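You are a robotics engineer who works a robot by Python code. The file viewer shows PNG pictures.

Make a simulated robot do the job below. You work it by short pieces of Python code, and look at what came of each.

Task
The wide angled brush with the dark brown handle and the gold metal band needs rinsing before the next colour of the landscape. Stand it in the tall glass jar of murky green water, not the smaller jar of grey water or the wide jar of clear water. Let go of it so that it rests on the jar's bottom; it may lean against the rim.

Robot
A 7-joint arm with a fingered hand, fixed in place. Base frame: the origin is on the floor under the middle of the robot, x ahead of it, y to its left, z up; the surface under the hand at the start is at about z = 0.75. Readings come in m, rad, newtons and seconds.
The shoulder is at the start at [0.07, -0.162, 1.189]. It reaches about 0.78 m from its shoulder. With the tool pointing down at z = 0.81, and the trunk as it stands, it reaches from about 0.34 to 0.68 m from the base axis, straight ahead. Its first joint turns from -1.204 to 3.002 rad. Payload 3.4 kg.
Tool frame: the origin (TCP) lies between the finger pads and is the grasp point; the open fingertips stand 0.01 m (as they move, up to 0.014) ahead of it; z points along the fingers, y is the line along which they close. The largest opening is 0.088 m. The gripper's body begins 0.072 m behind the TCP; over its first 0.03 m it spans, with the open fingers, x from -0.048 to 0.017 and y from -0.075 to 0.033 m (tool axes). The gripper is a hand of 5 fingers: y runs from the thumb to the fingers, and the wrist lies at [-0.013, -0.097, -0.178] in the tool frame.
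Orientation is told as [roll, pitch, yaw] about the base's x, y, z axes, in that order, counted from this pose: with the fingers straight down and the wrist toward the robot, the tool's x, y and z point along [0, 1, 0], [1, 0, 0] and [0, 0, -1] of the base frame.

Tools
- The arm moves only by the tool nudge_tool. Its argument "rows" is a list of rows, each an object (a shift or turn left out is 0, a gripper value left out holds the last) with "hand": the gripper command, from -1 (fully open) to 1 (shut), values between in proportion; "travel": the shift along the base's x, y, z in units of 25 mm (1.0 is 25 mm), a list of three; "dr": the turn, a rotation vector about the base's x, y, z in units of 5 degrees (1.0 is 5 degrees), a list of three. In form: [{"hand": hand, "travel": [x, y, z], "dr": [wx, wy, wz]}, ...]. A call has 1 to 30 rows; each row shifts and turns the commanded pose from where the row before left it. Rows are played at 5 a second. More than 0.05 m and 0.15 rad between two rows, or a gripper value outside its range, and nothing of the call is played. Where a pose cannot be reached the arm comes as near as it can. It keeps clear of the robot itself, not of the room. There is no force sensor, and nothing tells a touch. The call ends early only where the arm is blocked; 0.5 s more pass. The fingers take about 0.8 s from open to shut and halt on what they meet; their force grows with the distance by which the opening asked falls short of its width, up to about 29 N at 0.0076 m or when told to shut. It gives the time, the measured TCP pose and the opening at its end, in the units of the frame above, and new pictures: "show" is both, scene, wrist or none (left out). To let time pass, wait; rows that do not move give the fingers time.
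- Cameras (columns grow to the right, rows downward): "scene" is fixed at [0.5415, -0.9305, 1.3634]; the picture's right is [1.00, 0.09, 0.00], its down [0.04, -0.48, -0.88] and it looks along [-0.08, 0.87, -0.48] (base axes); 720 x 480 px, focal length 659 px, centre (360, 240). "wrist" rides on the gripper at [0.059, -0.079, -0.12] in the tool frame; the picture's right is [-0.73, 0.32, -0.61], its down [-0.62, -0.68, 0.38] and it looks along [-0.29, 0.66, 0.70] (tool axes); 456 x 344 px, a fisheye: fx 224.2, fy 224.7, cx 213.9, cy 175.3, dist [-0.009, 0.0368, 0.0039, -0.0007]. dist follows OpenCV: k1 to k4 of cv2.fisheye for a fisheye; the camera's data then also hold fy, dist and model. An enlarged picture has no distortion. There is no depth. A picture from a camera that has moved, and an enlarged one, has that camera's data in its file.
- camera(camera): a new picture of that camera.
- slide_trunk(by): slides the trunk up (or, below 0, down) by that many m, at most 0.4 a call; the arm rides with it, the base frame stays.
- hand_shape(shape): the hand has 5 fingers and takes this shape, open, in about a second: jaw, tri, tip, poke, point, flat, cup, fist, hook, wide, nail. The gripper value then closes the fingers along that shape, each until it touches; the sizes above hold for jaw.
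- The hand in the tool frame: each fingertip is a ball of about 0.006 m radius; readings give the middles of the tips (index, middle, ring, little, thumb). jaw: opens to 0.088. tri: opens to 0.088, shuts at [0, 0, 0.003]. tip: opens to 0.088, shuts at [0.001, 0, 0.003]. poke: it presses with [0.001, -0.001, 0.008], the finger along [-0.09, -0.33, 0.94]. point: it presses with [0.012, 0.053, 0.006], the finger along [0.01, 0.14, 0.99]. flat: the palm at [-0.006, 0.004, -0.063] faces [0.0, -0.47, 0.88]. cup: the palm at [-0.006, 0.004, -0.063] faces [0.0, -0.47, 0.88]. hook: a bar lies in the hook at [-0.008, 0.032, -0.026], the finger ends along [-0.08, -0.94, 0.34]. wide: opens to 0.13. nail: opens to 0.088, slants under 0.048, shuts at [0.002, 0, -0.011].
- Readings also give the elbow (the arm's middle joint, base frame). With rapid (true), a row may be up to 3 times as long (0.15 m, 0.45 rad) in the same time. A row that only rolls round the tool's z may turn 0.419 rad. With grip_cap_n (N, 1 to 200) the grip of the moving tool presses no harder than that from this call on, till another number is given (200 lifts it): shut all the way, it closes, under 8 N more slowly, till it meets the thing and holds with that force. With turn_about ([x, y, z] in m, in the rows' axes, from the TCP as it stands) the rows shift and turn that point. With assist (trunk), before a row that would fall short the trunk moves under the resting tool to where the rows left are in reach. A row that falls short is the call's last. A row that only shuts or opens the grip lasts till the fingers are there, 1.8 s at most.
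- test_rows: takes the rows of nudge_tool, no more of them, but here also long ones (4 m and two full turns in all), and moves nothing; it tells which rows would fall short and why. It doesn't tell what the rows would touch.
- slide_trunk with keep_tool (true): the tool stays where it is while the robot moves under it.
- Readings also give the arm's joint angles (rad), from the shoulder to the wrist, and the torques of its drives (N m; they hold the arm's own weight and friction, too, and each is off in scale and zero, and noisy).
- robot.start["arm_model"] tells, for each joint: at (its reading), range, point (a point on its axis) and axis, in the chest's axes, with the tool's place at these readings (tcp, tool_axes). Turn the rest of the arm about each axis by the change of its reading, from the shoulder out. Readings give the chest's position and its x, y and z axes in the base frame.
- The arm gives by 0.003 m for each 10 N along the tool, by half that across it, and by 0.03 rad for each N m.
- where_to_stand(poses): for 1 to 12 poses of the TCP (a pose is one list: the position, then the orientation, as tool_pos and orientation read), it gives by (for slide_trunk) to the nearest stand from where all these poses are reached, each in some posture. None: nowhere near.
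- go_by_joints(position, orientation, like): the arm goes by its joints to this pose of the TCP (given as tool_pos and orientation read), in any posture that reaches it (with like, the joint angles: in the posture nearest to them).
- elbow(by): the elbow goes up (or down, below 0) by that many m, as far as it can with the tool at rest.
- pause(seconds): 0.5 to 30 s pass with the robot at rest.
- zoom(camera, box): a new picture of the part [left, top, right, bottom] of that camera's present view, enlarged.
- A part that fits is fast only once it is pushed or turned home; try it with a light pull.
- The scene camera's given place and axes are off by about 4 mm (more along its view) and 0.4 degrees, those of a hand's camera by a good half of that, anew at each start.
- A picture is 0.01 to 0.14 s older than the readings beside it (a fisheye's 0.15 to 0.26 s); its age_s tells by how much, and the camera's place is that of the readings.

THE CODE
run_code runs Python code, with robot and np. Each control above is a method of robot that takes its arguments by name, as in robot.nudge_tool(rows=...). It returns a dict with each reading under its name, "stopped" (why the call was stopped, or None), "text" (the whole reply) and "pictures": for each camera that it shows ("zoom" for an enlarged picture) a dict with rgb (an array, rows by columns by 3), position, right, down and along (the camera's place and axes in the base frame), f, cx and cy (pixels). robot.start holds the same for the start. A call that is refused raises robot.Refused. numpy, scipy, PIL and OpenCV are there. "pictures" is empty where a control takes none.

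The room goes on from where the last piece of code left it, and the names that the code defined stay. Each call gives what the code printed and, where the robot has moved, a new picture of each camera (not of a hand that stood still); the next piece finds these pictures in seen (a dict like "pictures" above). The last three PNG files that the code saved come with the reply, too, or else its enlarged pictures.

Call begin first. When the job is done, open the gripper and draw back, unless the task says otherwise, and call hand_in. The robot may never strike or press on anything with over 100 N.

Request:
begin()

```text
The code runs in /workdir/runs/start0.
clock: 0.0
tool_pos: [0.3183, -0.4463, 1.1307]
orientation: [0.003, 0.001, -0.002]
opening: 0.0876
shape: jaw
fingertips: [[0.0052, 0.049, 0.0019], [-0.0086, 0.0509, 0.0038], [-0.0226, 0.0496, -0.0009], [-0.0354, 0.0481, -0.0159], [-0.0007, -0.0497, 0.0012]]
joint angles: [0.302, 2.564, -0.855, 2.025, -0.188, 0.466, 2.323]
joint torques: [1.8, 8.02, 3.11, -3.06, 0.17, -0.3, 0.02]
elbow: [0.0133, -0.3474, 1.4296]
trunk travel left (down, up): [-0.675, 0.265]
chest position: [-0.0006, -0.0027, 1.1887]
chest axes: [[1.0, 0.0, 0.0004], [0.0, 1.0, 0.0023], [-0.0004, -0.0023, 1.0]]
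at 0 s; pictures: scene, wrist
```

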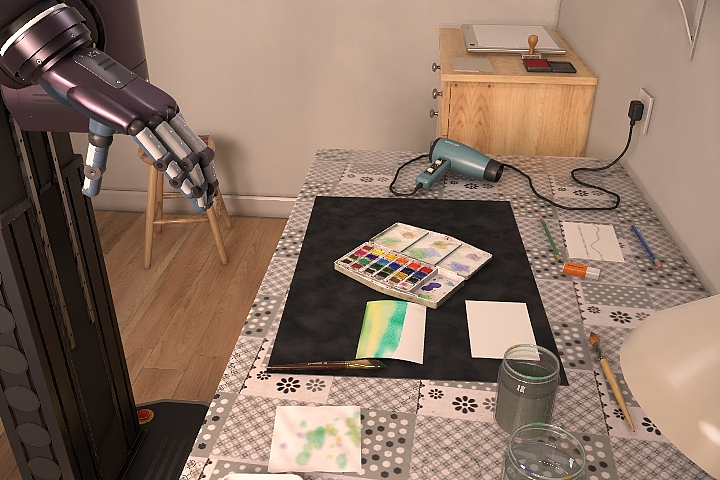

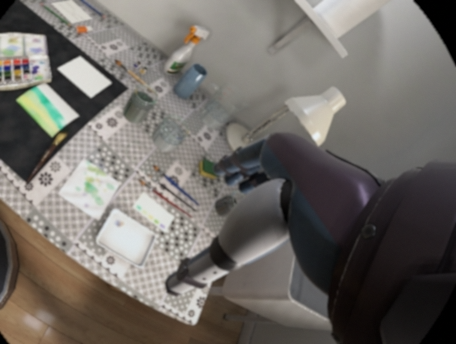

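```python
from PIL import Image
s=robot.start
print(s.keys())
print(s['arm_model'])
for k,p in s['pictures'].items():
    print(k,{a:b for a,b in p.items() if a!='rgb'})
z1=robot.zoom(camera='scene',box=[255,320,405,420])
z2=robot.zoom(camera='scene',box=[440,300,710,480])
Image.fromarray(z1['pictures']['zoom']['rgb']).save('a.png')
Image.fromarray(z2['pictures']['zoom']['rgb']).save('b.png')
Image.fromarray(s['pictures']['wrist']['rgb']).resize((1368,1032),Image.BICUBIC).save('c.png')
print({a:b for a,b in z1['pictures']['zoom'].items() if a!='rgb'}, z1['pictures']['zoom']['rgb'].shape)
```

```text
dict_keys(['stopped', 'text', 'clock', 'tool_pos', 'orientation', 'opening', 'shape', 'fingertips', 'joint angles', 'joint torques', 'elbow', 'trunk travel left (down, up)', 'chest position', 'chest axes', 'pictures', 'arm_model'])
{'at': [0.30212, 2.56406, -0.85469, 2.02545, -0.18797, 0.46565, 2.32234], 'range': [[-1.15192, 2.96706], [-0.40143, 2.56563], [-2.56563, 2.56563], [0.03491, 2.51327], [-2.86234, 2.86234], [-1.41372, 1.41372], [-3.00197, 3.00197]], 'point': [[0.0704, -0.0924, 0.0002], [0.0704, -0.159, 0.0003], [0.0474, -0.2094, 0.0746], [0.0149, -0.3451, 0.2423], [0.0832, -0.3945, 0.2162], [0.2221, -0.4529, 0.1224], [0.2552, -0.4531, 0.0784]], 'axis': [[0.0, -1.0, 0.0023], [-0.9548, -0.0007, -0.2972], [-0.249, -0.5441, 0.8012], [0.6137, 0.5513, 0.5652], [0.7825, -0.3293, -0.5285], [0.5833, 0.6848, 0.4369], [0.6013, -0.0024, -0.799]], 'slides': [False, False, False, False, False, False, False], 'tcp': [0.3189, -0.4409, -0.0556], 'tool_axes': [[-0.0008, 1.0, -0.0036], [1.0, 0.0008, -0.0006], [-0.0006, -0.0036, -1.0]]}
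scene {'position': array([ 0.5415, -0.9305,  1.3634]), 'right': array([0.9961, 0.0885, 0.    ]), 'down': array([ 0.0428, -0.4817, -0.8753]), 'along': array([-0.0775,  0.8719, -0.4836]), 'f': 659.4, 'cx': 360.0, 'cy': 240.0, 'age_s': 0.103}
wrist {'position': array([ 0.2383, -0.3863,  1.2518]), 'right': array([ 0.3232, -0.7261,  0.6069]), 'down': array([-0.6805, -0.624 , -0.3842]), 'along': array([ 0.6576, -0.2888, -0.6957]), 'f': 224.2, 'cx': 213.9, 'cy': 175.3, 'fy': 224.7, 'dist': array([-0.009 ,  0.0368,  0.0039, -0.0007]), 'model': 'fisheye', 'age_s': 0.2}
{'position': array([ 0.5415, -0.9305,  1.3634]), 'right': array([0.9961, 0.0885, 0.    ]), 'down': array([ 0.0428, -0.4817, -0.8753]), 'along': array([-0.0775,  0.8719, -0.4836]), 'f': 3165.1, 'cx': 504.0, 'cy': -384.0, 'age_s': 0.103} (480, 720, 3)
at 0 s; pictures: a.png, b.png, c.png
```

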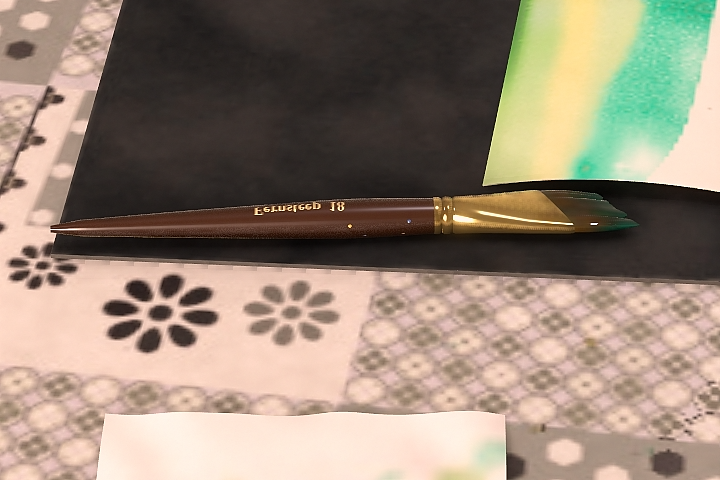

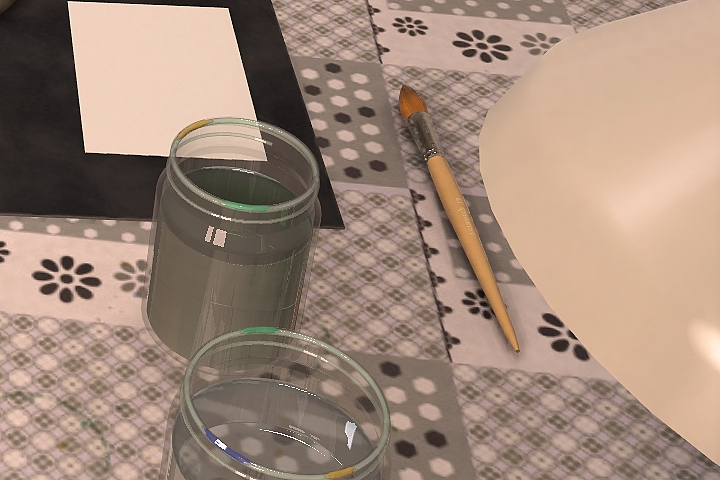

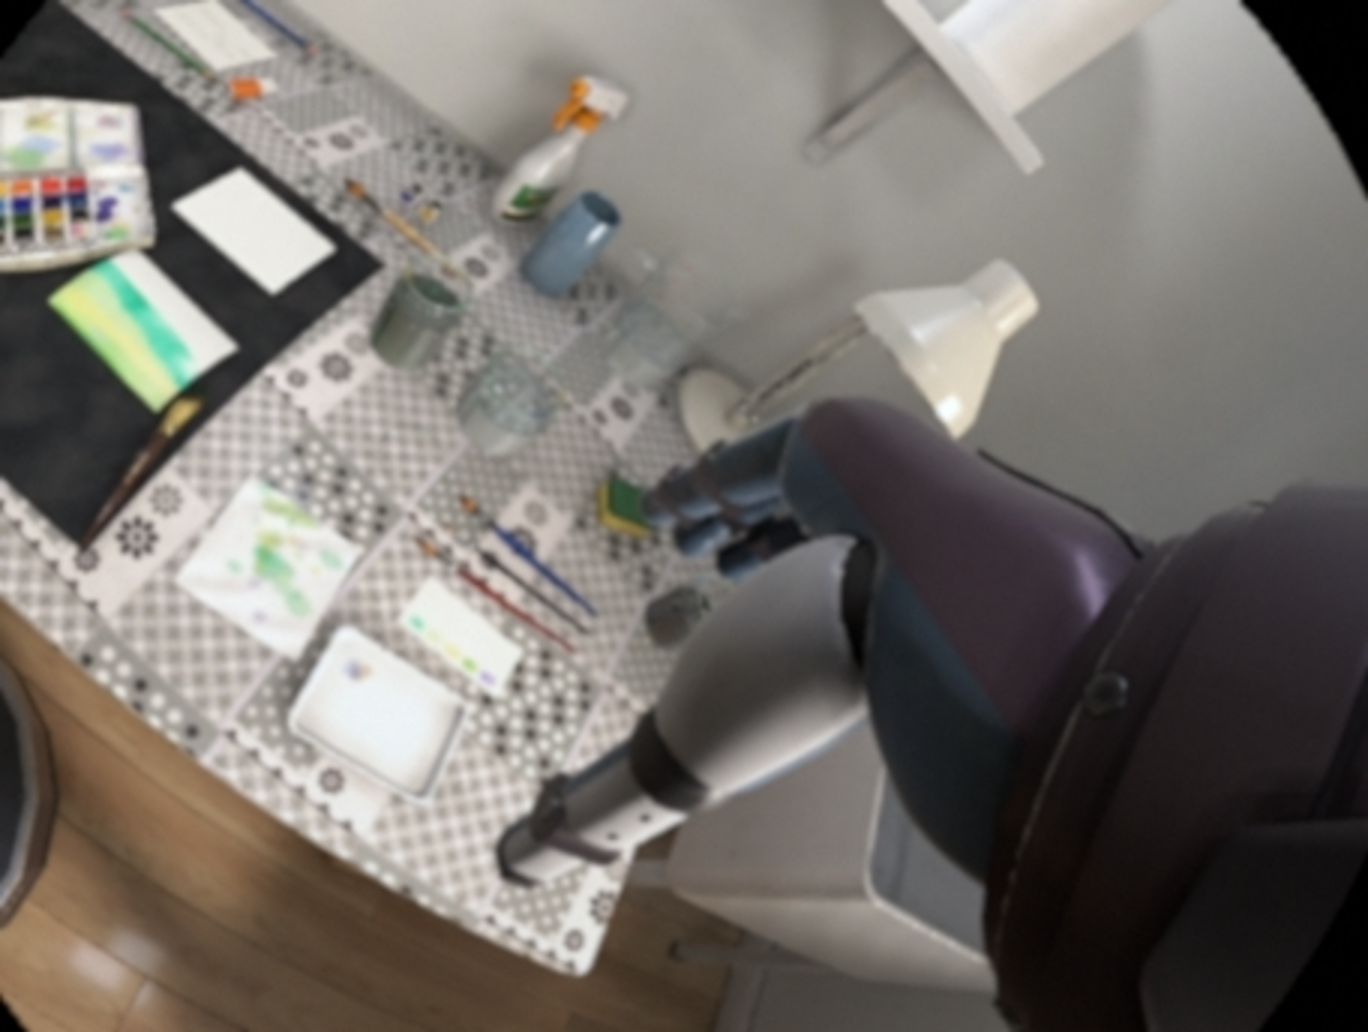

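```python
import cv2
from scipy.spatial.transform import Rotation as Rot
def ray(p,u,v):
    if p.get('model')=='fisheye':
        K=np.array([[p['f'],0,p['cx']],[0,p['fy'],p['cy']],[0,0,1.]])
        xy=cv2.fisheye.undistortPoints(np.array([[[u,v]]],float),K,np.array(p['dist'],float)).ravel()
    else:
        xy=[(u-p['cx'])/p['f'],(v-p['cy'])/p['f']]
    d=xy[0]*np.array(p['right'])+xy[1]*np.array(p['down'])+np.array(p['along'])
    return np.array(p['position']),d/np.linalg.norm(d)
def onz(p,u,v,z):
    o,d=ray(p,u,v); return o+d*(z-o[2])/d[2]
def proj(p,X):
    X=np.array(X)-p['position']; c=np.array([X@p['right'],X@p['down'],X@p['along']])
    if p.get('model')=='fisheye':
        r=np.hypot(c[0],c[1]); th=np.arctan2(r,c[2]); k=p['dist']
        td=th*(1+k[0]*th**2+k[1]*th**4+k[2]*th**6+k[3]*th**8)
        return np.array([p['cx']+p['f']*td*c[0]/r,p['cy']+p['fy']*td*c[1]/r])
    return np.array([p['cx']+p['f']*c[0]/c[2],p['cy']+p['f']*c[1]/c[2]])
def tri(obs):
    A=np.zeros((3,3));b=np.zeros(3);rs=[]
    for p,u,v in obs:
        o,d=ray(p,u,v);M=np.eye(3)-np.outer(d,d);A+=M;b+=M@o;rs.append((o,M))
    X=np.linalg.solve(A,b)
    return X,[float(np.linalg.norm(M@(X-o))) for o,M in rs]
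np.set_printoptions(precision=4,suppress=True)
S0=s['pictures']['scene'];W0=s['pictures']['wrist'];Z1=z1['pictures']['zoom'];Z2=z2['pictures']['zoom']
print('tail',onz(Z1,51,229,0.756),'ferrule',onz(Z1,435,217,0.758),'tip',onz(Z1,638,224,0.756))
print('tail tri',tri([(Z1,51,229),(W0,80/3,547/3)]))
print('mat corner',tri([(Z2,343,228),(W0,383/3,265/3)]))
print('paper',tri([(Z2,85,152),(W0,274/3,294/3)]),tri([(Z2,68,2),(W0,173/3,208/3)]),tri([(Z2,228,8),(W0,241/3,167/3)]))
print('jar top',tri([(Z2,245,162),(W0,436/3,292/3)]))
print('jar2 top',tri([(Z2,286,403),(W0,520/3,390/3)]))
zz=robot.zoom(camera='wrist',box=[90,40,260,170])
Image.fromarray(zz['pictures']['zoom']['rgb']).save('a.png')
zz2=robot.zoom(camera='wrist',box=[160,120,300,230])
Image.fromarray(zz2['pictures']['zoom']['rgb']).save('b.png')
```

```text
tail [ 0.3445 -0.2182  0.756 ] ferrule [ 0.4566 -0.2052  0.758 ] tip [ 0.5162 -0.2007  0.756 ]
tail tri (array([ 0.3419, -0.2124,  0.7502]), [0.001174396737427844, 0.0011743967374278535])
mat corner (array([ 0.7697, -0.1962,  0.7362]), [0.0009666451549713992, 0.0009666451549712463])
paper (array([ 0.6369, -0.1538,  0.743 ]), [0.0012015513583248064, 0.0012015513583247756]) (array([ 0.6353, -0.0041,  0.7409]), [0.001383281907521081, 0.0013832819075210079]) (array([0.7358, 0.0012, 0.741 ]), [0.0006954847809697272, 0.0006954847809695946])
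jar top (array([ 0.6913, -0.2807,  0.8374]), [0.006957595947804754, 0.006957595947804934])
jar2 top (array([ 0.6951, -0.3986,  0.8092]), [0.006626723889973864, 0.006626723889973955])
at 0 s; pictures: a.png, b.png
```

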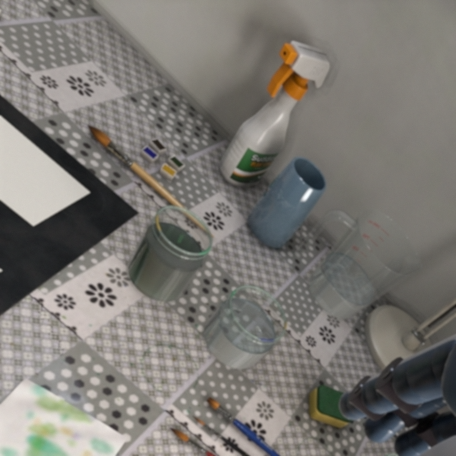

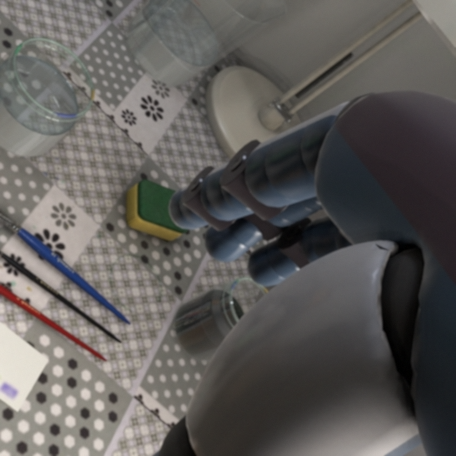

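```python
ZW1=zz['pictures']['zoom'];ZW2=zz2['pictures']['zoom']
print('jar top',tri([(Z2,245,162),(ZW1,183,232)]))
print('jar2 top',tri([(Z2,286,403),(ZW1,251,314)]))
print('mat corner',tri([(Z2,343,228),(ZW1,137,212)]))
print('brush2 tail',tri([(Z2,518,351),(ZW1,212,238)]),tri([(Z2,403,85),(ZW1,89,125)]))
for uv in [(620,355),(640,320),(680,302),(630,400),(670,450)]:
    for w in [(287,101),(300,125),(316,146)]:
        print(uv,w,tri([(S0,*uv),(W0,*w)]))
for n,uv in dict(lampbase=(400,335),vase=(270,232),spray=(245,170),jug=(340,300)).items(): print(n,onz(ZW1,*uv,0.745))
print('grey',onz(ZW2,200,330,0.745))
R0=np.array([[0,1,0],[1,0,0],[0,0,-1.]]).T
def Rof(o): return Rot.from_euler('xyz',o).as_matrix()@R0
def Oof(R): return Rot.from_matrix(R@R0.T).as_euler('xyz')
am=s['arm_model']
AX=np.array(am['axis']);AX/=np.linalg.norm(AX,axis=1)[:,None];PT=np.array(am['point']);Q0=np.array(am['at']);RG=np.array(am['range'])
TA=np.array(am['tool_axes']).T
CH=np.array(s['chest position']);CA=np.array(s['chest axes']).T
def fk(q,dz=0):
    R=np.eye(3);t=np.zeros(3);pts=[]
    for i in range(7):
        pts.append(R@PT[i]+t)
        Ri=Rot.from_rotvec(AX[i]*(q[i]-Q0[i])).as_matrix()
        t=R@(PT[i]-Ri@PT[i])+t;R=R@Ri
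    c=CH+[0,0,dz]
    return CA@(R@np.array(am['tcp'])+t)+c,CA@R@TA,np.array(pts)@CA.T+c
print(fk(Q0))
```

```text
jar top (array([ 0.6938, -0.2781,  0.8395]), [0.003022639354356573, 0.0030226393543566496])
jar2 top (array([ 0.6979, -0.3949,  0.8091]), [0.0032254089258896717, 0.003225408925889644])
mat corner (array([ 0.7691, -0.1987,  0.7387]), [0.0005394251930833679, 0.0005394251930831592])
brush2 tail (array([ 0.8343, -0.2841,  0.7403]), [0.0022893800844100273, 0.002289380084410008]) (array([ 0.8239, -0.0804,  0.7476]), [9.240133212253085e-05, 9.240133212227693e-05])
(620, 355) (287, 101) (array([ 0.6979, -0.5413,  1.0806]), [0.015893619260224603, 0.01589361926022481])
(620, 355) (300, 125) (array([ 0.6759, -0.5851,  1.0927]), [0.003311788972171774, 0.0033117889721715316])
(620, 355) (316, 146) (array([ 0.6537, -0.6286,  1.1121]), [0.016822878330652737, 0.016822878330652664])
(640, 320) (287, 101) (array([ 0.7048, -0.5352,  1.0913]), [0.0017450400793373123, 0.0017450400793373418])
(640, 320) (300, 125) (array([ 0.6808, -0.5801,  1.1035]), [0.016114546098126365, 0.01611454609812617])
(640, 320) (316, 146) (array([ 0.6573, -0.6244,  1.1223]), [0.028148010109700985, 0.0281480101097007])
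(680, 302) (287, 101) (array([ 0.7252, -0.5359,  1.0958]), [0.009975010451593935, 0.00997501045159416])
(680, 302) (300, 125) (array([ 0.6973, -0.5825,  1.1087]), [0.02715514717820358, 0.02715514717820357])
(680, 302) (316, 146) (array([ 0.6708, -0.628 ,  1.1279]), [0.03816373089292695, 0.03816373089292717])
(630, 400) (287, 101) (array([ 0.7096, -0.5535,  1.0657]), [0.028334245470181315, 0.028334245470181166])
(630, 400) (300, 125) (array([ 0.6871, -0.5973,  1.0786]), [0.007279090214206366, 0.00727909021420631])
(630, 400) (316, 146) (array([ 0.6636, -0.6406,  1.0997]), [0.007892706862800783, 0.00789270686280061])
(670, 450) (287, 101) (array([ 0.7388, -0.5694,  1.0485]), [0.037247855647290724, 0.03724785564729088])
(670, 450) (300, 125) (array([ 0.7132, -0.6141,  1.063 ]), [0.013994252852082464, 0.013994252852082547])
(670, 450) (316, 146) (array([ 0.6857, -0.6579,  1.0867]), [0.0028459449234397487, 0.0028459449234398463])
lampbase [ 0.9848 -0.6316  0.745 ]
vase [ 0.9354 -0.3376  0.745 ]
spray [ 1.0137 -0.2394  0.745 ]
jug [ 0.9334 -0.4979  0.745 ]
grey [ 0.6358 -0.6722  0.745 ]
(array([ 0.3183, -0.4435,  1.1322]), array([[-0.0008,  1.    , -0.0002],
       [ 1.    ,  0.0008, -0.0013],
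       [-0.0013, -0.0002, -1.    ]]), array([[ 0.0698, -0.0951,  1.1887],
       [ 0.0698, -0.1617,  1.1887],
       [ 0.0468, -0.2123,  1.2628],
       [ 0.0142, -0.3484,  1.4302],
       [ 0.0825, -0.3977,  1.404 ],
       [ 0.2215, -0.4559,  1.3101],
       [ 0.2546, -0.456 ,  1.2662]]))
at 0 s; pictures: none, as the robot has not moved
```

```python
def show(r,keys=('clock','tool_pos','orientation','opening','fingertips','joint angles','elbow','stopped','chest position')):
    for k in keys: print(k,r.get(k))
ims=[]
for sh in ['nail','tip','tri']:
    r=robot.hand_shape(shape=sh); print(sh); show(r,('opening','fingertips'))
    row=[]
    for h in [0.3,1.0]:
        r=robot.nudge_tool(rows=[{'hand':h}]); print(h); show(r,('opening','fingertips'))
        z=robot.zoom(camera='scene',box=[40,60,260,240]); row.append(z['pictures']['zoom']['rgb'])
    Image.fromarray(np.hstack(row)).save(sh+'.png')
```

```text
nail
opening 0.0881
fingertips [[-0.0005, 0.0498, 0.0026], [-0.0076, -0.0032, -0.0349], [-0.0206, -0.0057, -0.0422], [-0.0307, -0.0076, -0.0476], [-0.0007, -0.0497, 0.0012]]
0.3
opening 0.0308
fingertips [[0.0009, 0.0223, -0.0104], [-0.0083, -0.0028, -0.0401], [-0.0213, -0.006, -0.0457], [-0.03, -0.0071, -0.0517], [0.0016, -0.0216, -0.0111]]
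1.0
opening 0.0
fingertips [[0.004, 0.0034, -0.01], [-0.0083, -0.0028, -0.0401], [-0.0213, -0.0064, -0.0467], [-0.0309, -0.0072, -0.0526], [0.0018, -0.0061, -0.0117]]
tip
opening 0.0788
fingertips [[-0.001, 0.0451, 0.0029], [-0.0073, -0.0022, -0.0407], [-0.0213, -0.0064, -0.0467], [-0.0302, -0.0066, -0.0529], [-0.0006, -0.0467, 0.0022]]
0.3
opening 0.0284
fingertips [[0.0, 0.021, 0.003], [-0.0065, -0.0032, -0.0388], [-0.0213, -0.0064, -0.0467], [-0.0316, -0.0074, -0.0517], [-0.0013, -0.0212, 0.0026]]
1.0
opening 0.0
fingertips [[0.0009, 0.0026, 0.0029], [-0.0078, -0.0026, -0.04], [-0.0213, -0.0064, -0.0467], [-0.0316, -0.0074, -0.0517], [0.0005, -0.0052, 0.0021]]
tri
opening 0.0803
fingertips [[0.0065, 0.0443, 0.0045], [-0.0086, 0.0442, 0.0039], [-0.0213, -0.0064, -0.0467], [-0.0305, -0.0071, -0.0519], [-0.0007, -0.046, 0.0019]]
0.3
opening 0.0284
fingertips [[0.0068, 0.0211, 0.0042], [-0.0071, 0.0212, 0.003], [-0.0213, -0.0064, -0.0467], [-0.0302, -0.0072, -0.052], [-0.0008, -0.0219, 0.0033]]
1.0
opening 0.0
fingertips [[0.0067, 0.0012, 0.0029], [-0.0086, 0.0027, 0.0012], [-0.0204, -0.0056, -0.0481], [-0.0316, -0.0072, -0.0527], [-0.0009, 0.0, 0.001]]
at 14 s; pictures: scene, wrist, nail.png, tip.png, tri.png
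```

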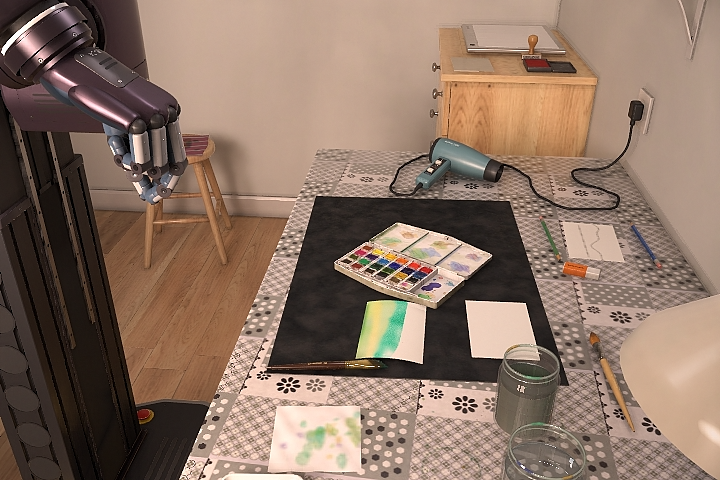

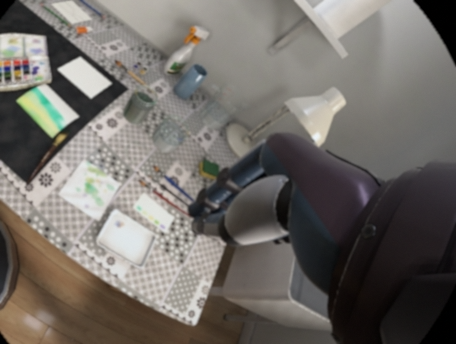

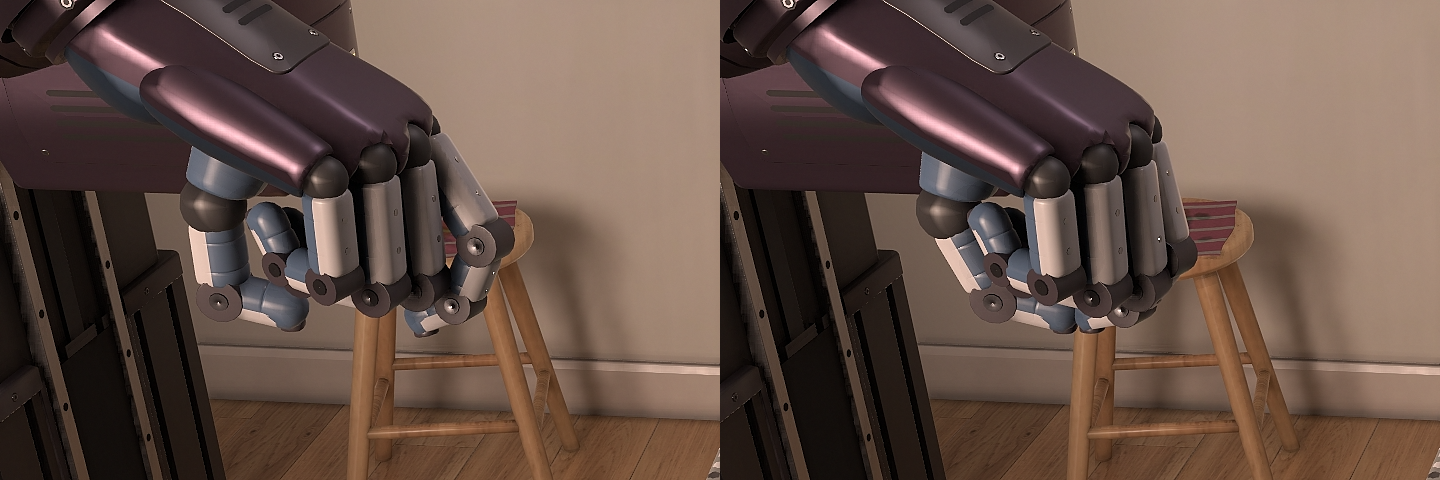

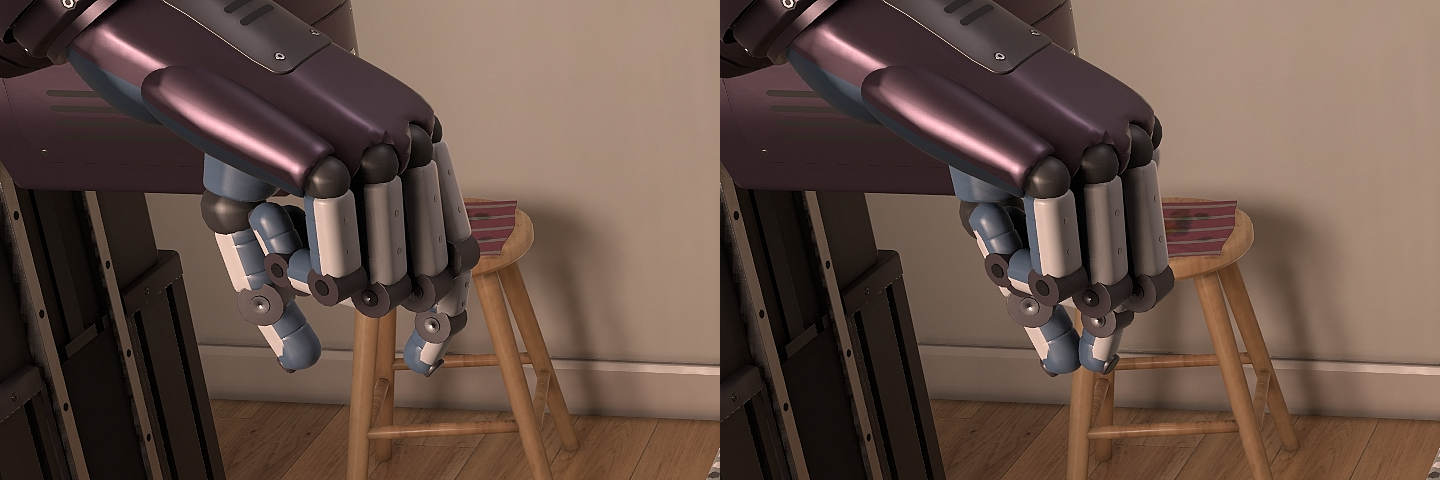

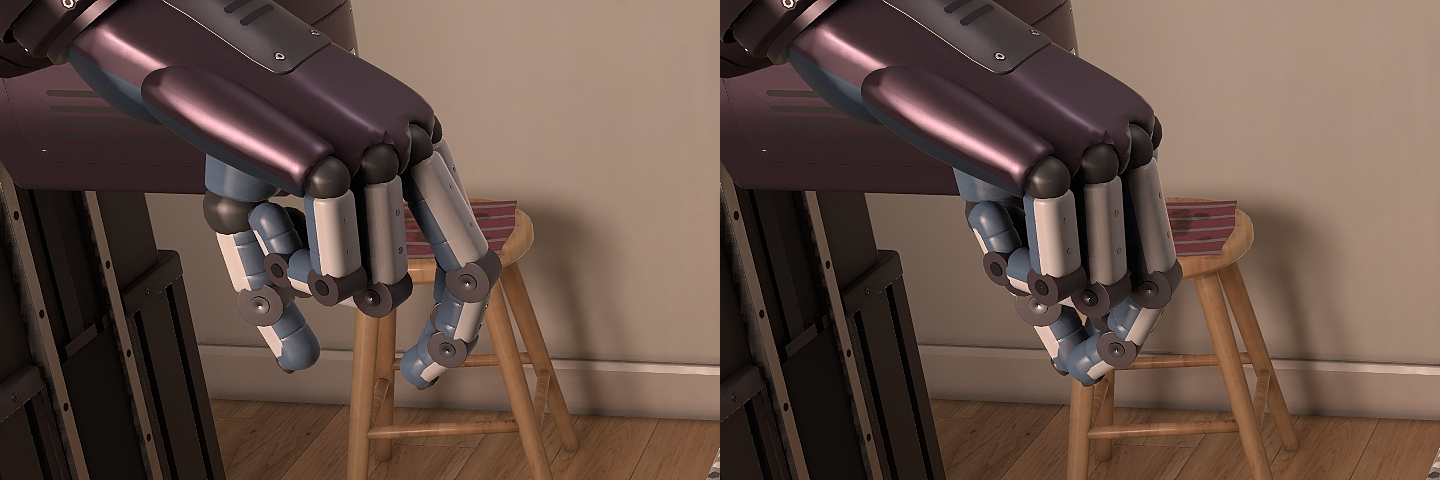

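```python
from scipy.optimize import least_squares
rng=np.random.default_rng(0)
def ik(P,R,q0,dz=0,w=0.002):
    def f(q):
        p,r,_=fk(q,dz)
        return np.r_[p-P,0.2*Rot.from_matrix(r@R.T).as_rotvec(),w*(q-q0)]
    so=least_squares(f,np.clip(q0,RG[:,0]+.06,RG[:,1]-.06),bounds=(RG[:,0]+.05,RG[:,1]-.05))
    return so.x,np.linalg.norm(so.fun[:6])
def Rxz(x,z):
    x=np.array(x,float);x/=np.linalg.norm(x);z=np.array(z,float);z-=x*(x@z);z/=np.linalg.norm(z)
    return np.array([x,np.cross(z,x),z]).T
d=np.radians
qn=np.array([0.0,0.8,0,1.5,0,0,0.])
def report(name,P,R,dz=0,seeds=(Q0,qn)):
    for q0 in seeds:
        q,e=ik(np.array(P),R,q0,dz); _,_,pts=fk(q,dz)
        print(name,'dz',dz,'err %.4f'%e,q.round(2),'elbow',pts[3].round(2),'wrist',pts[5].round(2))
Pp=[0.39,-0.21,0.753]
for dz in [0,-0.12]:
    report('pickB',Pp,Rof([0,0,d(96)]),dz)
    report('pickA',Pp,Rof([0,0,d(-84)]),dz)
    for az in [20,45,70]:
        report('placeB %d'%az,[0.692,-0.28,0.89],Rxz([0,0,1],[np.cos(d(az)),np.sin(d(az)),0]),dz)
    for az in [-45,-20,10]:
        report('placeA %d'%az,[0.692,-0.28,0.89],Rxz([0,0,-1],[np.cos(d(az)),np.sin(d(az)),0]),dz)
```

```text
pickB dz 0 err 0.0001 [ 0.75  1.   -1.31  1.53 -1.27  0.94  1.65] elbow [ 0.21 -0.41  1.06] wrist [ 0.41 -0.31  0.93]
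pickB dz 0 err 0.0001 [ 0.3   0.77 -0.5   1.53  1.46 -1.36 -1.45] elbow [ 0.16 -0.37  0.98] wrist [ 0.41 -0.31  0.93]
pickA dz 0 err 0.0172 [ 1.43  0.51 -2.38  1.77  1.1  -1.36  2.95] elbow [ 0.34 -0.29  1.13] wrist [ 0.38 -0.13  0.93]
pickA dz 0 err 0.0285 [-0.03 -0.35  0.19  1.84 -0.93 -1.36  1.18] elbow [ 0.09 -0.06  0.9 ] wrist [ 0.34 -0.12  0.91]
placeB 20 dz 0 err 0.0002 [ 0.52  0.01  0.37  0.97 -0.3   0.11  1.71] elbow [ 0.25 -0.18  0.93] wrist [ 0.49 -0.25  0.88]
placeB 20 dz 0 err 0.0001 [0.49 0.1  0.18 0.97 0.75 0.14 0.82] elbow [ 0.24 -0.2   0.93] wrist [ 0.49 -0.25  0.88]
placeB 45 dz 0 err 0.0001 [ 0.67  0.5  -0.56  0.67  0.16  0.41  2.13] elbow [ 0.26 -0.3   0.99] wrist [ 0.5  -0.34  0.88]
placeB 45 dz 0 err 0.0002 [ 0.7   0.53 -0.72  0.67  0.4   0.42  2.01] elbow [ 0.26 -0.3   0.99] wrist [ 0.5  -0.34  0.88]
placeB 70 dz 0 err 0.0325 [ 0.93  0.48 -0.88  0.2  -0.14  0.91  2.57] elbow [ 0.31 -0.29  1.03] wrist [ 0.51 -0.39  0.9 ]
placeB 70 dz 0 err 0.0325 [ 0.93  0.34  0.89  0.2   1.18 -1.06 -0.47] elbow [ 0.31 -0.29  1.03] wrist [ 0.51 -0.39  0.9 ]
placeA -45 dz 0 err 0.1358 [-1.1   2.52  0.23  1.73 -0.36 -0.8   1.28] elbow [ 0.31 -0.34  1.28] wrist [ 0.45 -0.28  1.06]
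placeA -45 dz 0 err 0.0002 [ 0.52  0.33 -0.37  1.09 -1.32 -0.3   0.21] elbow [ 0.24 -0.25  0.95] wrist [ 0.5  -0.22  0.9 ]
placeA -20 dz 0 err 0.0003 [ 0.52  0.42 -0.23  0.98 -0.81  0.37 -0.3 ] elbow [ 0.24 -0.28  0.96] wrist [ 0.49 -0.31  0.9 ]
placeA -20 dz 0 err 0.0001 [ 0.55  0.49 -0.4   0.97 -0.46  0.32 -0.51] elbow [ 0.24 -0.3   0.97] wrist [ 0.49 -0.31  0.9 ]
placeA 10 dz 0 err 0.0180 [ 0.95  0.48 -0.81  0.21 -0.37  1.16 -0.47] elbow [ 0.31 -0.29  1.04] wrist [ 0.52 -0.39  0.92]
placeA 10 dz 0 err 0.0180 [ 0.94  0.47 -0.58  0.21 -0.6   1.18 -0.45] elbow [ 0.31 -0.29  1.04] wrist [ 0.52 -0.39  0.92]
pickB dz -0.12 err 0.0001 [ 0.86  1.16 -1.14  1.82 -1.28  1.13  1.91] elbow [ 0.19 -0.43  0.98] wrist [ 0.41 -0.31  0.93]
pickB dz -0.12 err 0.0001 [ 0.62  1.09 -0.8   1.82 -1.39  1.28  1.95] elbow [ 0.18 -0.43  0.95] wrist [ 0.41 -0.31  0.93]
pickA dz -0.12 err 0.0445 [-1.1   2.52  0.51  2.21  1.29 -1.23  2.95] elbow [ 0.31 -0.33  1.16] wrist [ 0.36 -0.16  0.97]
pickA dz -0.12 err 0.0798 [-0.11 -0.35  0.07  2.2  -0.96 -1.36  1.  ] elbow [ 0.07 -0.06  0.78] wrist [ 0.3  -0.12  0.87]
placeB 20 dz -0.12 err 0.0001 [ 0.61  0.6  -0.58  1.41 -0.63 -0.67  2.95] elbow [ 0.24 -0.32  0.87] wrist [ 0.49 -0.25  0.88]
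placeB 20 dz -0.12 err 0.0000 [ 0.61 -0.17  0.57  1.41  0.3  -0.37  0.85] elbow [ 0.27 -0.13  0.83] wrist [ 0.49 -0.25  0.88]
placeB 45 dz -0.12 err 0.0001 [ 0.66  0.73 -0.58  1.22 -0.04 -0.02  2.5 ] elbow [ 0.24 -0.36  0.89] wrist [ 0.5  -0.34  0.88]
placeB 45 dz -0.12 err 0.0001 [ 0.56  0.32  0.17  1.22  1.21 -0.49  0.59] elbow [ 0.25 -0.26  0.84] wrist [ 0.5  -0.34  0.88]
placeB 70 dz -0.12 err 0.0004 [ 1.05  0.66 -1.01  0.5  -0.15  0.83  2.8 ] elbow [ 0.3  -0.33  0.95] wrist [ 0.54 -0.41  0.88]
placeB 70 dz -0.12 err 0.0002 [ 0.98  0.33  0.66  0.5   1.23 -1.17 -0.1 ] elbow [ 0.32 -0.28  0.93] wrist [ 0.54 -0.41  0.88]
placeA -45 dz -0.12 err 0.0582 [-1.1   2.52  0.37  1.69 -0.27 -0.92  1.1 ] elbow [ 0.31 -0.33  1.16] wrist [ 0.47 -0.26  0.97]
placeA -45 dz -0.12 err 0.0000 [ 0.6   0.47 -0.43  1.47 -0.43 -0.55 -0.56] elbow [ 0.25 -0.29  0.85] wrist [ 0.5  -0.22  0.9 ]
placeA -20 dz -0.12 err 0.0001 [ 0.95  0.91 -1.16  1.38 -1.28 -0.21  0.95] elbow [ 0.25 -0.39  0.96] wrist [ 0.49 -0.31  0.9 ]
placeA -20 dz -0.12 err 0.0001 [ 0.73  0.81 -0.76  1.38 -0.24 -0.04 -0.31] elbow [ 0.24 -0.37  0.91] wrist [ 0.49 -0.31  0.9 ]
placeA 10 dz -0.12 err 0.0002 [ 0.93  0.71 -0.7   0.77 -0.56  0.95 -0.09] elbow [ 0.28 -0.35  0.94] wrist [ 0.53 -0.41  0.9 ]
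placeA 10 dz -0.12 err 0.0001 [ 0.91  0.7  -0.63  0.77 -0.63  0.96 -0.07] elbow [ 0.28 -0.35  0.93] wrist [ 0.53 -0.41  0.9 ]
at 14 s; pictures: none, as the robot has not moved
```

```python
cur=r
def mkrows(P,R,step=0.02,astep=5,hand=None,frm=None):
    p0,r0=frm if frm is not None else (np.array(cur['tool_pos']),Rof(cur['orientation']))
    dp=np.array(P,float)-p0; rv=Rot.from_matrix(R@r0.T).as_rotvec()
    n=int(max(1,np.ceil(np.linalg.norm(dp)/step),np.ceil(np.degrees(np.linalg.norm(rv))/astep)))
    row={'travel':(dp/n/0.025).tolist(),'dr':(np.degrees(rv)/n/5).tolist()}
    if hand is not None: row['hand']=hand
    return [dict(row) for _ in range(n)]
def go(P,R=None,step=0.02,astep=5,hand=None,test=True,**kw):
    global cur
    if R is None: R=Rof(cur['orientation'])
    rows=mkrows(P,R,step,astep,hand)
    for i in range(0,len(rows),30):
        cur=robot.nudge_tool(rows=rows[i:i+30],**kw)
        if cur['stopped']: print('STOPPED',cur['text']);break
    print('pos',np.array(cur['tool_pos']),'ori',np.degrees(cur['orientation']).round(1),'open',cur['opening'],'q',cur['joint angles'],'elbow',cur['elbow'])
    return cur
t=robot.test_rows(rows=mkrows([0.50,-0.33,0.98],Rof([0,0,d(30)])))
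print(t['text'])
```

```text
every row is in reach
fingertips at the last pose, as now bent (base frame): [[0.498, -0.322, 0.977], [0.507, -0.334, 0.979], [0.506, -0.35, 1.029], [0.51, -0.359, 1.034], [0.5, -0.329, 0.98]]
at 14 s; pictures: scene, wrist
```

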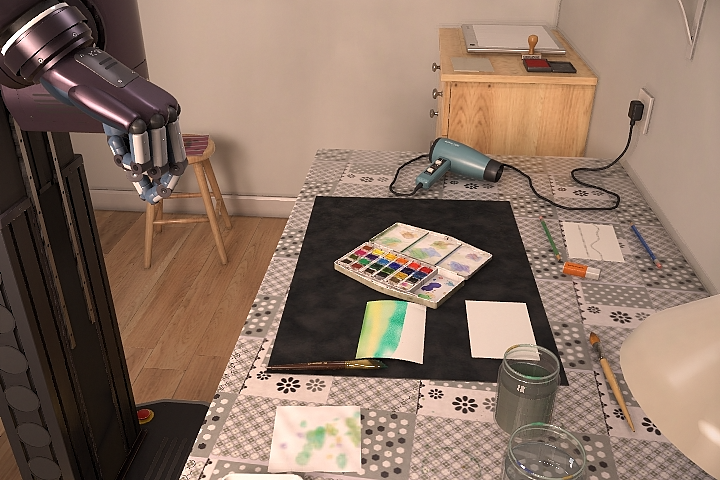

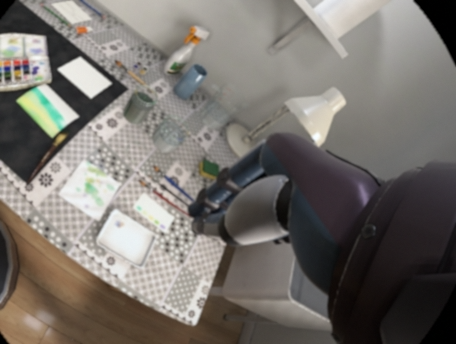

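```python
def zoomat(cam,X,half,name=None,asp=1.0):
    p=robot.camera(camera=cam)['pictures'][cam]
    u,v=proj(p,X)
    H,W=p['rgb'].shape[:2]
    hw=half*asp
    u=np.clip(u,hw,W-hw);v=np.clip(v,half,H-half)
    z=robot.zoom(camera=cam,box=[float(u-hw),float(v-half),float(u+hw),float(v+half)])['pictures']['zoom']
    if name:
        im=Image.fromarray(z['rgb'])
        if cam=='wrist': im=im.resize((im.width*2,im.height*2),Image.BICUBIC)
        im.save(name)
    return z
go([0.55,-0.34,0.96],Rof([0,0,d(10)]),hand=0.2)
robot.pause(seconds=0.5)
J1=zoomat('wrist',[0.693,-0.28,0.80],45,'a.png')
J2=zoomat('wrist',[0.69,-0.47,0.80],90,'b.png')
JS=zoomat('scene',[0.693,-0.28,0.795],50,'c.png',1.5)
```

```text
pos [ 0.5523 -0.3394  0.9595] ori [0.1 0.1 9.9] open 0.0354 q [-0.86, 2.445, 0.037, 1.59, -0.056, 0.103, 2.368] elbow [0.2701, -0.3609, 1.3237]
at 19 s; pictures: scene, wrist, a.png, b.png, c.png
```

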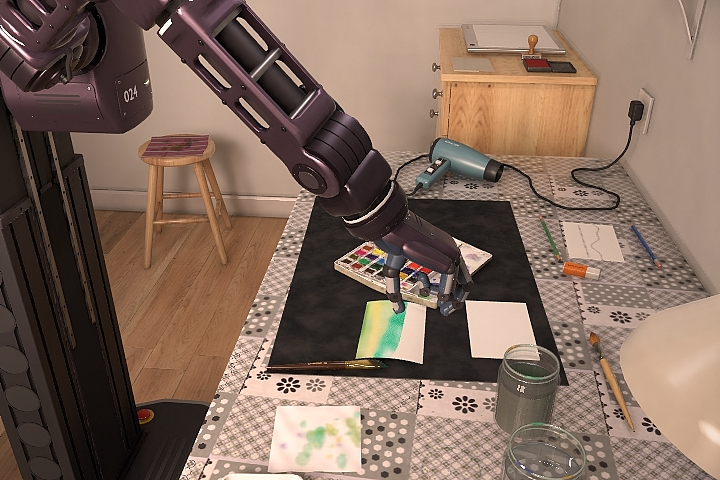

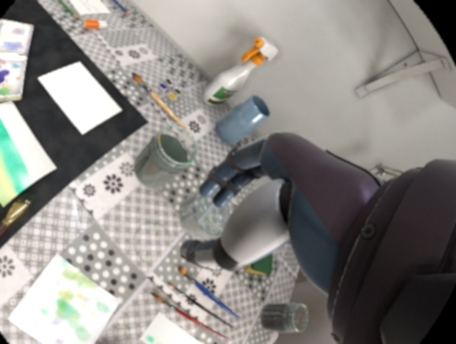

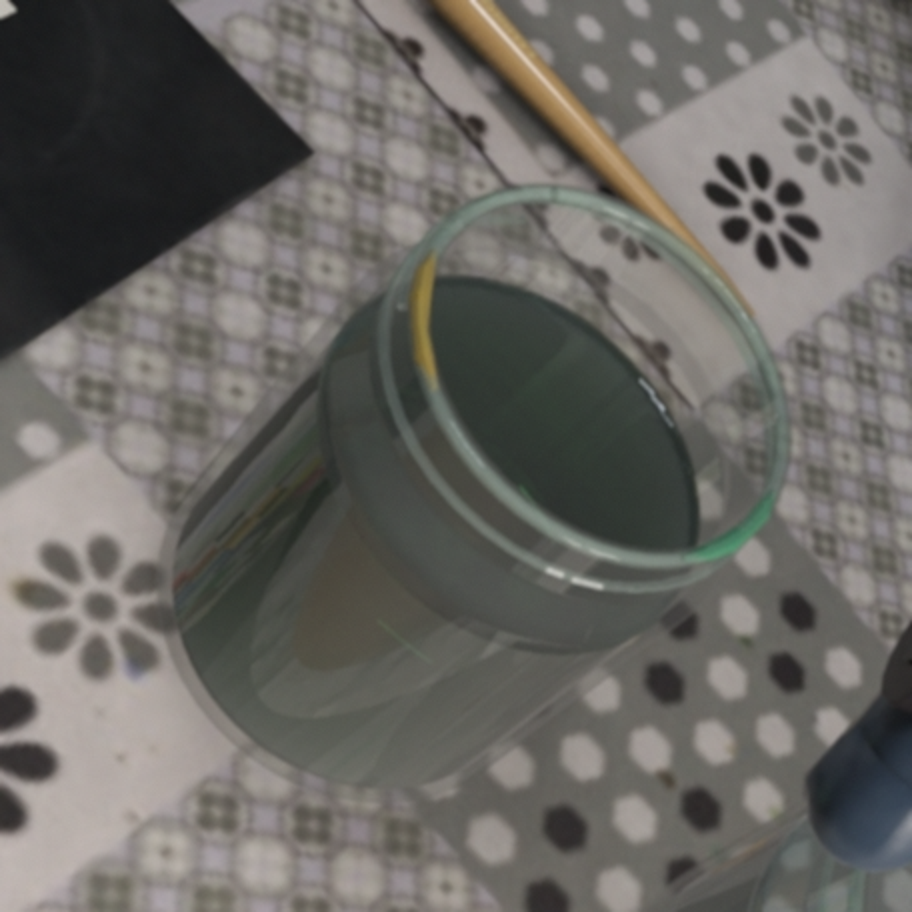

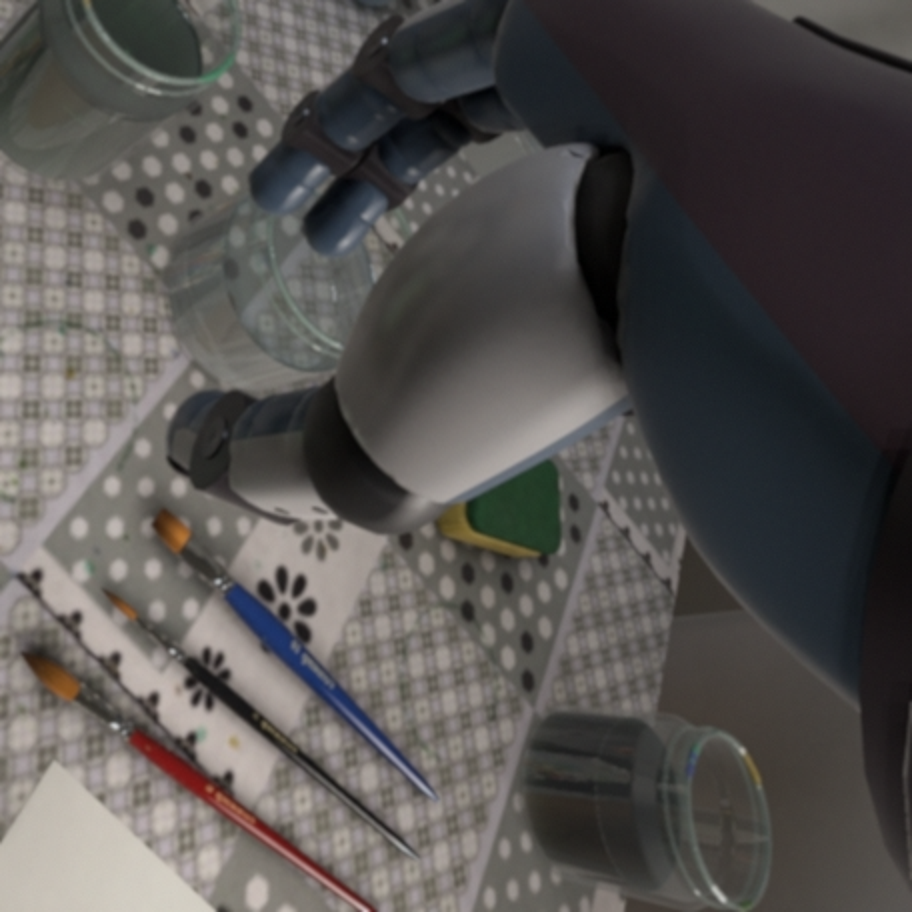

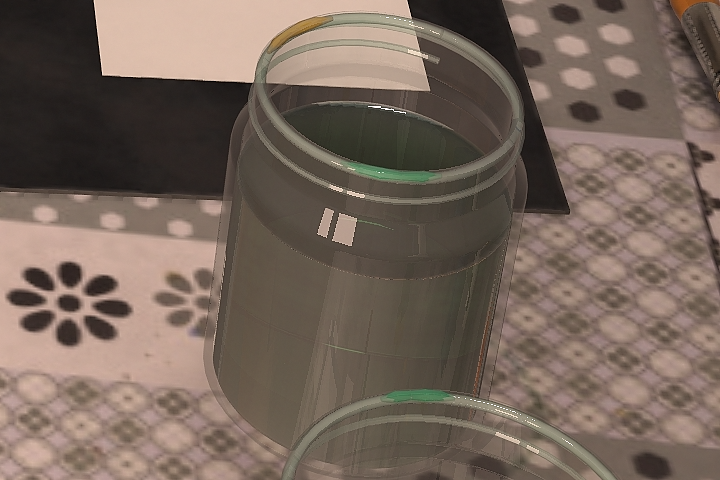

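```python
rimW=np.array([(540,193),(470,212),(425,275),(422,345),(450,425),(520,502),(600,548),(690,556),(755,522),(782,440),(760,350),(700,268),(620,212)])/2
rimS=np.array([(360,17),(300,30),(262,65),(265,100),(300,143),(350,168),(410,177),(470,167),(510,140),(517,105),(490,62),(430,28)])
def fitrim(sets,x0):
    def f(x):
        return np.concatenate([[np.linalg.norm(onz(p,u,v,x[2])[:2]-x[:2])-x[3] for u,v in pts] for p,pts in sets])
    so=least_squares(f,x0); return so.x,np.abs(so.fun).max()
print(fitrim([(J1,rimW),(JS,rimS)],[0.69,-0.28,0.84,0.03]))
print('mat corner',tri([(JS,569,213),(J1,313/2,152/2)]))
print('flower',tri([(JS,68,303),(Z2,66,279),(ZW1,100,295)]))
print('flower grey',tri([(JS,205,300),(J1,100/2,606/2)]))
print('green paint',tri([(JS,395,175),(J1,735/2,538/2)]),'yellow',tri([(JS,300,31),(J1,423/2,320/2)]))
Rp=Rof([0,0,d(96)])
t=robot.test_rows(rows=mkrows([0.42,-0.21,0.88],Rp))
print(t['text'])
```

```text
(array([ 0.6916, -0.2811,  0.8434,  0.0318]), np.float64(0.003348580918305394))
mat corner (array([ 0.768 , -0.2025,  0.7404]), [0.001754054410995575, 0.001754054410995725])
flower (array([ 0.6221, -0.2512,  0.7397]), [0.0008941271130421213, 0.0007618378813602195, 0.0016550054846595338])
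flower grey (array([ 0.6583, -0.2507,  0.7424]), [0.0025900455406865004, 0.0025900455406864])
green paint (array([ 0.6893, -0.3133,  0.8428]), [0.0029611003330841505, 0.002961100333084244]) yellow (array([ 0.6726, -0.2579,  0.8426]), [0.0029283537243976116, 0.0029283537243974317])
every row is in reach
fingertips at the last pose, as now bent (base frame): [[0.408, -0.187, 0.878], [0.422, -0.185, 0.878], [0.439, -0.213, 0.928], [0.448, -0.213, 0.933], [0.42, -0.234, 0.878]]
at 19 s; pictures: scene, wrist
```

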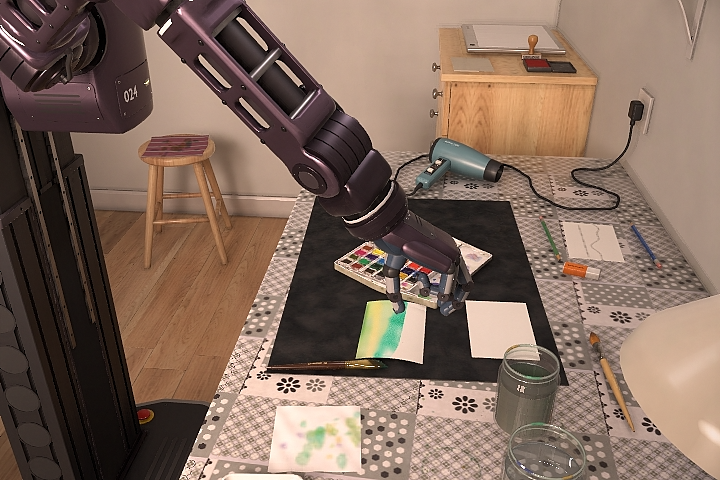

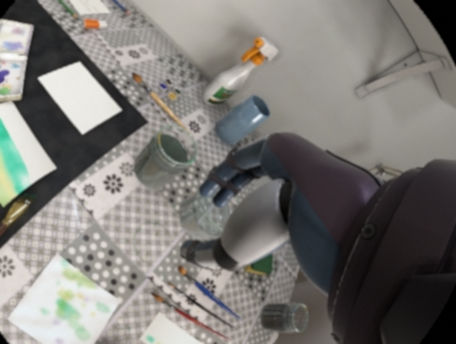

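```python
go([0.45,-0.25,0.92],Rof([0,0,d(50)]))
robot.pause(seconds=0.5)
B1=zoomat('wrist',[0.43,-0.205,0.748],80,'a.png')
W1=robot.camera(camera='wrist')['pictures']['wrist']
```

```text
pos [ 0.448  -0.2495  0.9211] ori [-0.2 -0.3 50.2] open 0.0354 q [-0.871, 2.178, 0.213, 1.918, -0.497, 0.204, 2.046] elbow [0.2231, -0.4119, 1.2872]
at 22 s; pictures: scene, wrist, a.png
```

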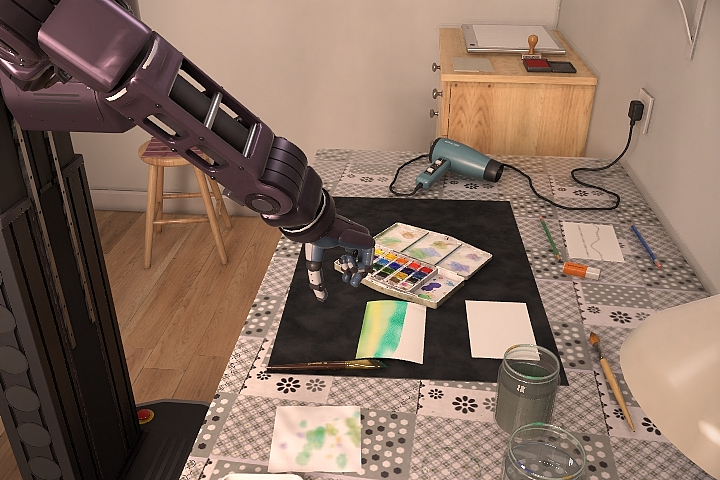

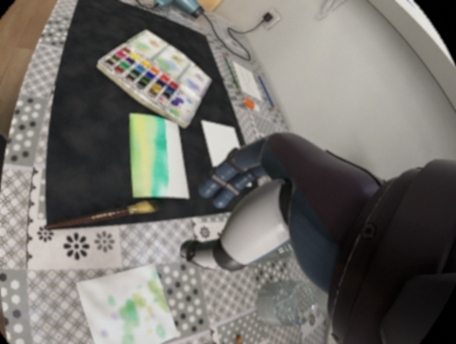

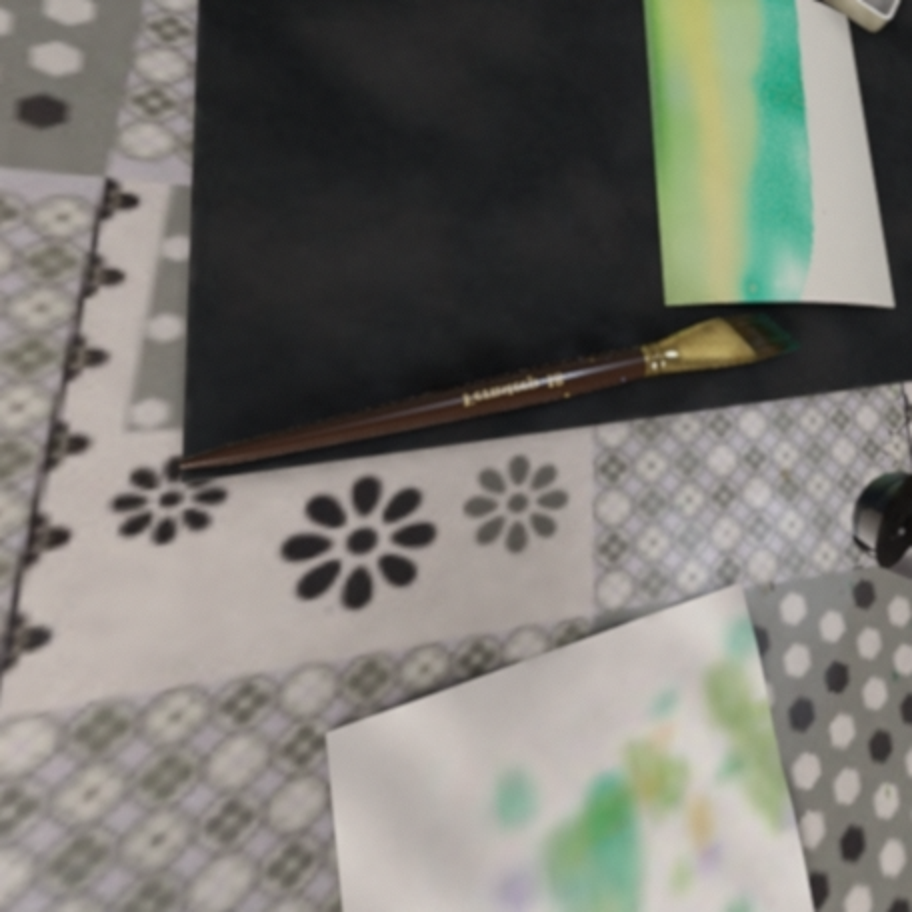

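```python
print('tail',tri([(Z1,51,229),(B1,181/2,467/2)]))
print('ferr',tri([(Z1,435,216),(B1,642/2,362/2)]))
print('flower',tri([(Z1,160,313),(B1,361/2,541/2)]),tri([(Z1,292,313),(B1,517/2,503/2)]))
print('matc',tri([(Z1,50,254),(B1,183/2,479/2)]))
go([0.42,-0.21,0.86],Rp)
r=robot.elbow(by=-0.15);cur=r;show(r)
robot.pause(seconds=0.5)
B2=zoomat('wrist',[0.41,-0.205,0.748],80,'a.png')
```

```text
tail (array([ 0.3418, -0.2169,  0.7544]), [0.002311268796048967, 0.0023112687960490184])
ferr (array([ 0.4538, -0.1969,  0.7499]), [0.0021202955856416735, 0.0021202955856414606])
flower (array([ 0.3781, -0.2398,  0.7448]), [0.002294015378922088, 0.0022940153789219883]) (array([ 0.416 , -0.236 ,  0.7439]), [0.0023718534122962147, 0.002371853412296104])
matc (array([ 0.3417, -0.2185,  0.7463]), [0.0019410601531517928, 0.0019410601531518637])
pos [ 0.421  -0.2105  0.8605] ori [-0.1  0.1 95.8] open 0.0354 q [-1.161, 2.48, 0.211, 1.677, 0.148, 0.623, 0.873] elbow [0.3072, -0.3471, 1.2596]
clock 24.5
tool_pos [0.4209, -0.2103, 0.8605]
orientation [0.0, 0.001, 1.67]
opening 0.0354
fingertips [[0.0068, 0.0231, 0.0036], [-0.0071, 0.0245, 0.0031], [-0.0207, -0.0056, -0.0464], [-0.0296, -0.0079, -0.0522], [0.0004, -0.0253, 0.0027]]
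joint angles [-1.161, 2.48, 0.213, 1.679, 0.147, 0.621, 0.876]
elbow [0.3072, -0.3471, 1.2596]
stopped None
chest position [0.0014, -0.0019, 1.1881]
at 25 s; pictures: scene, wrist, a.png
```

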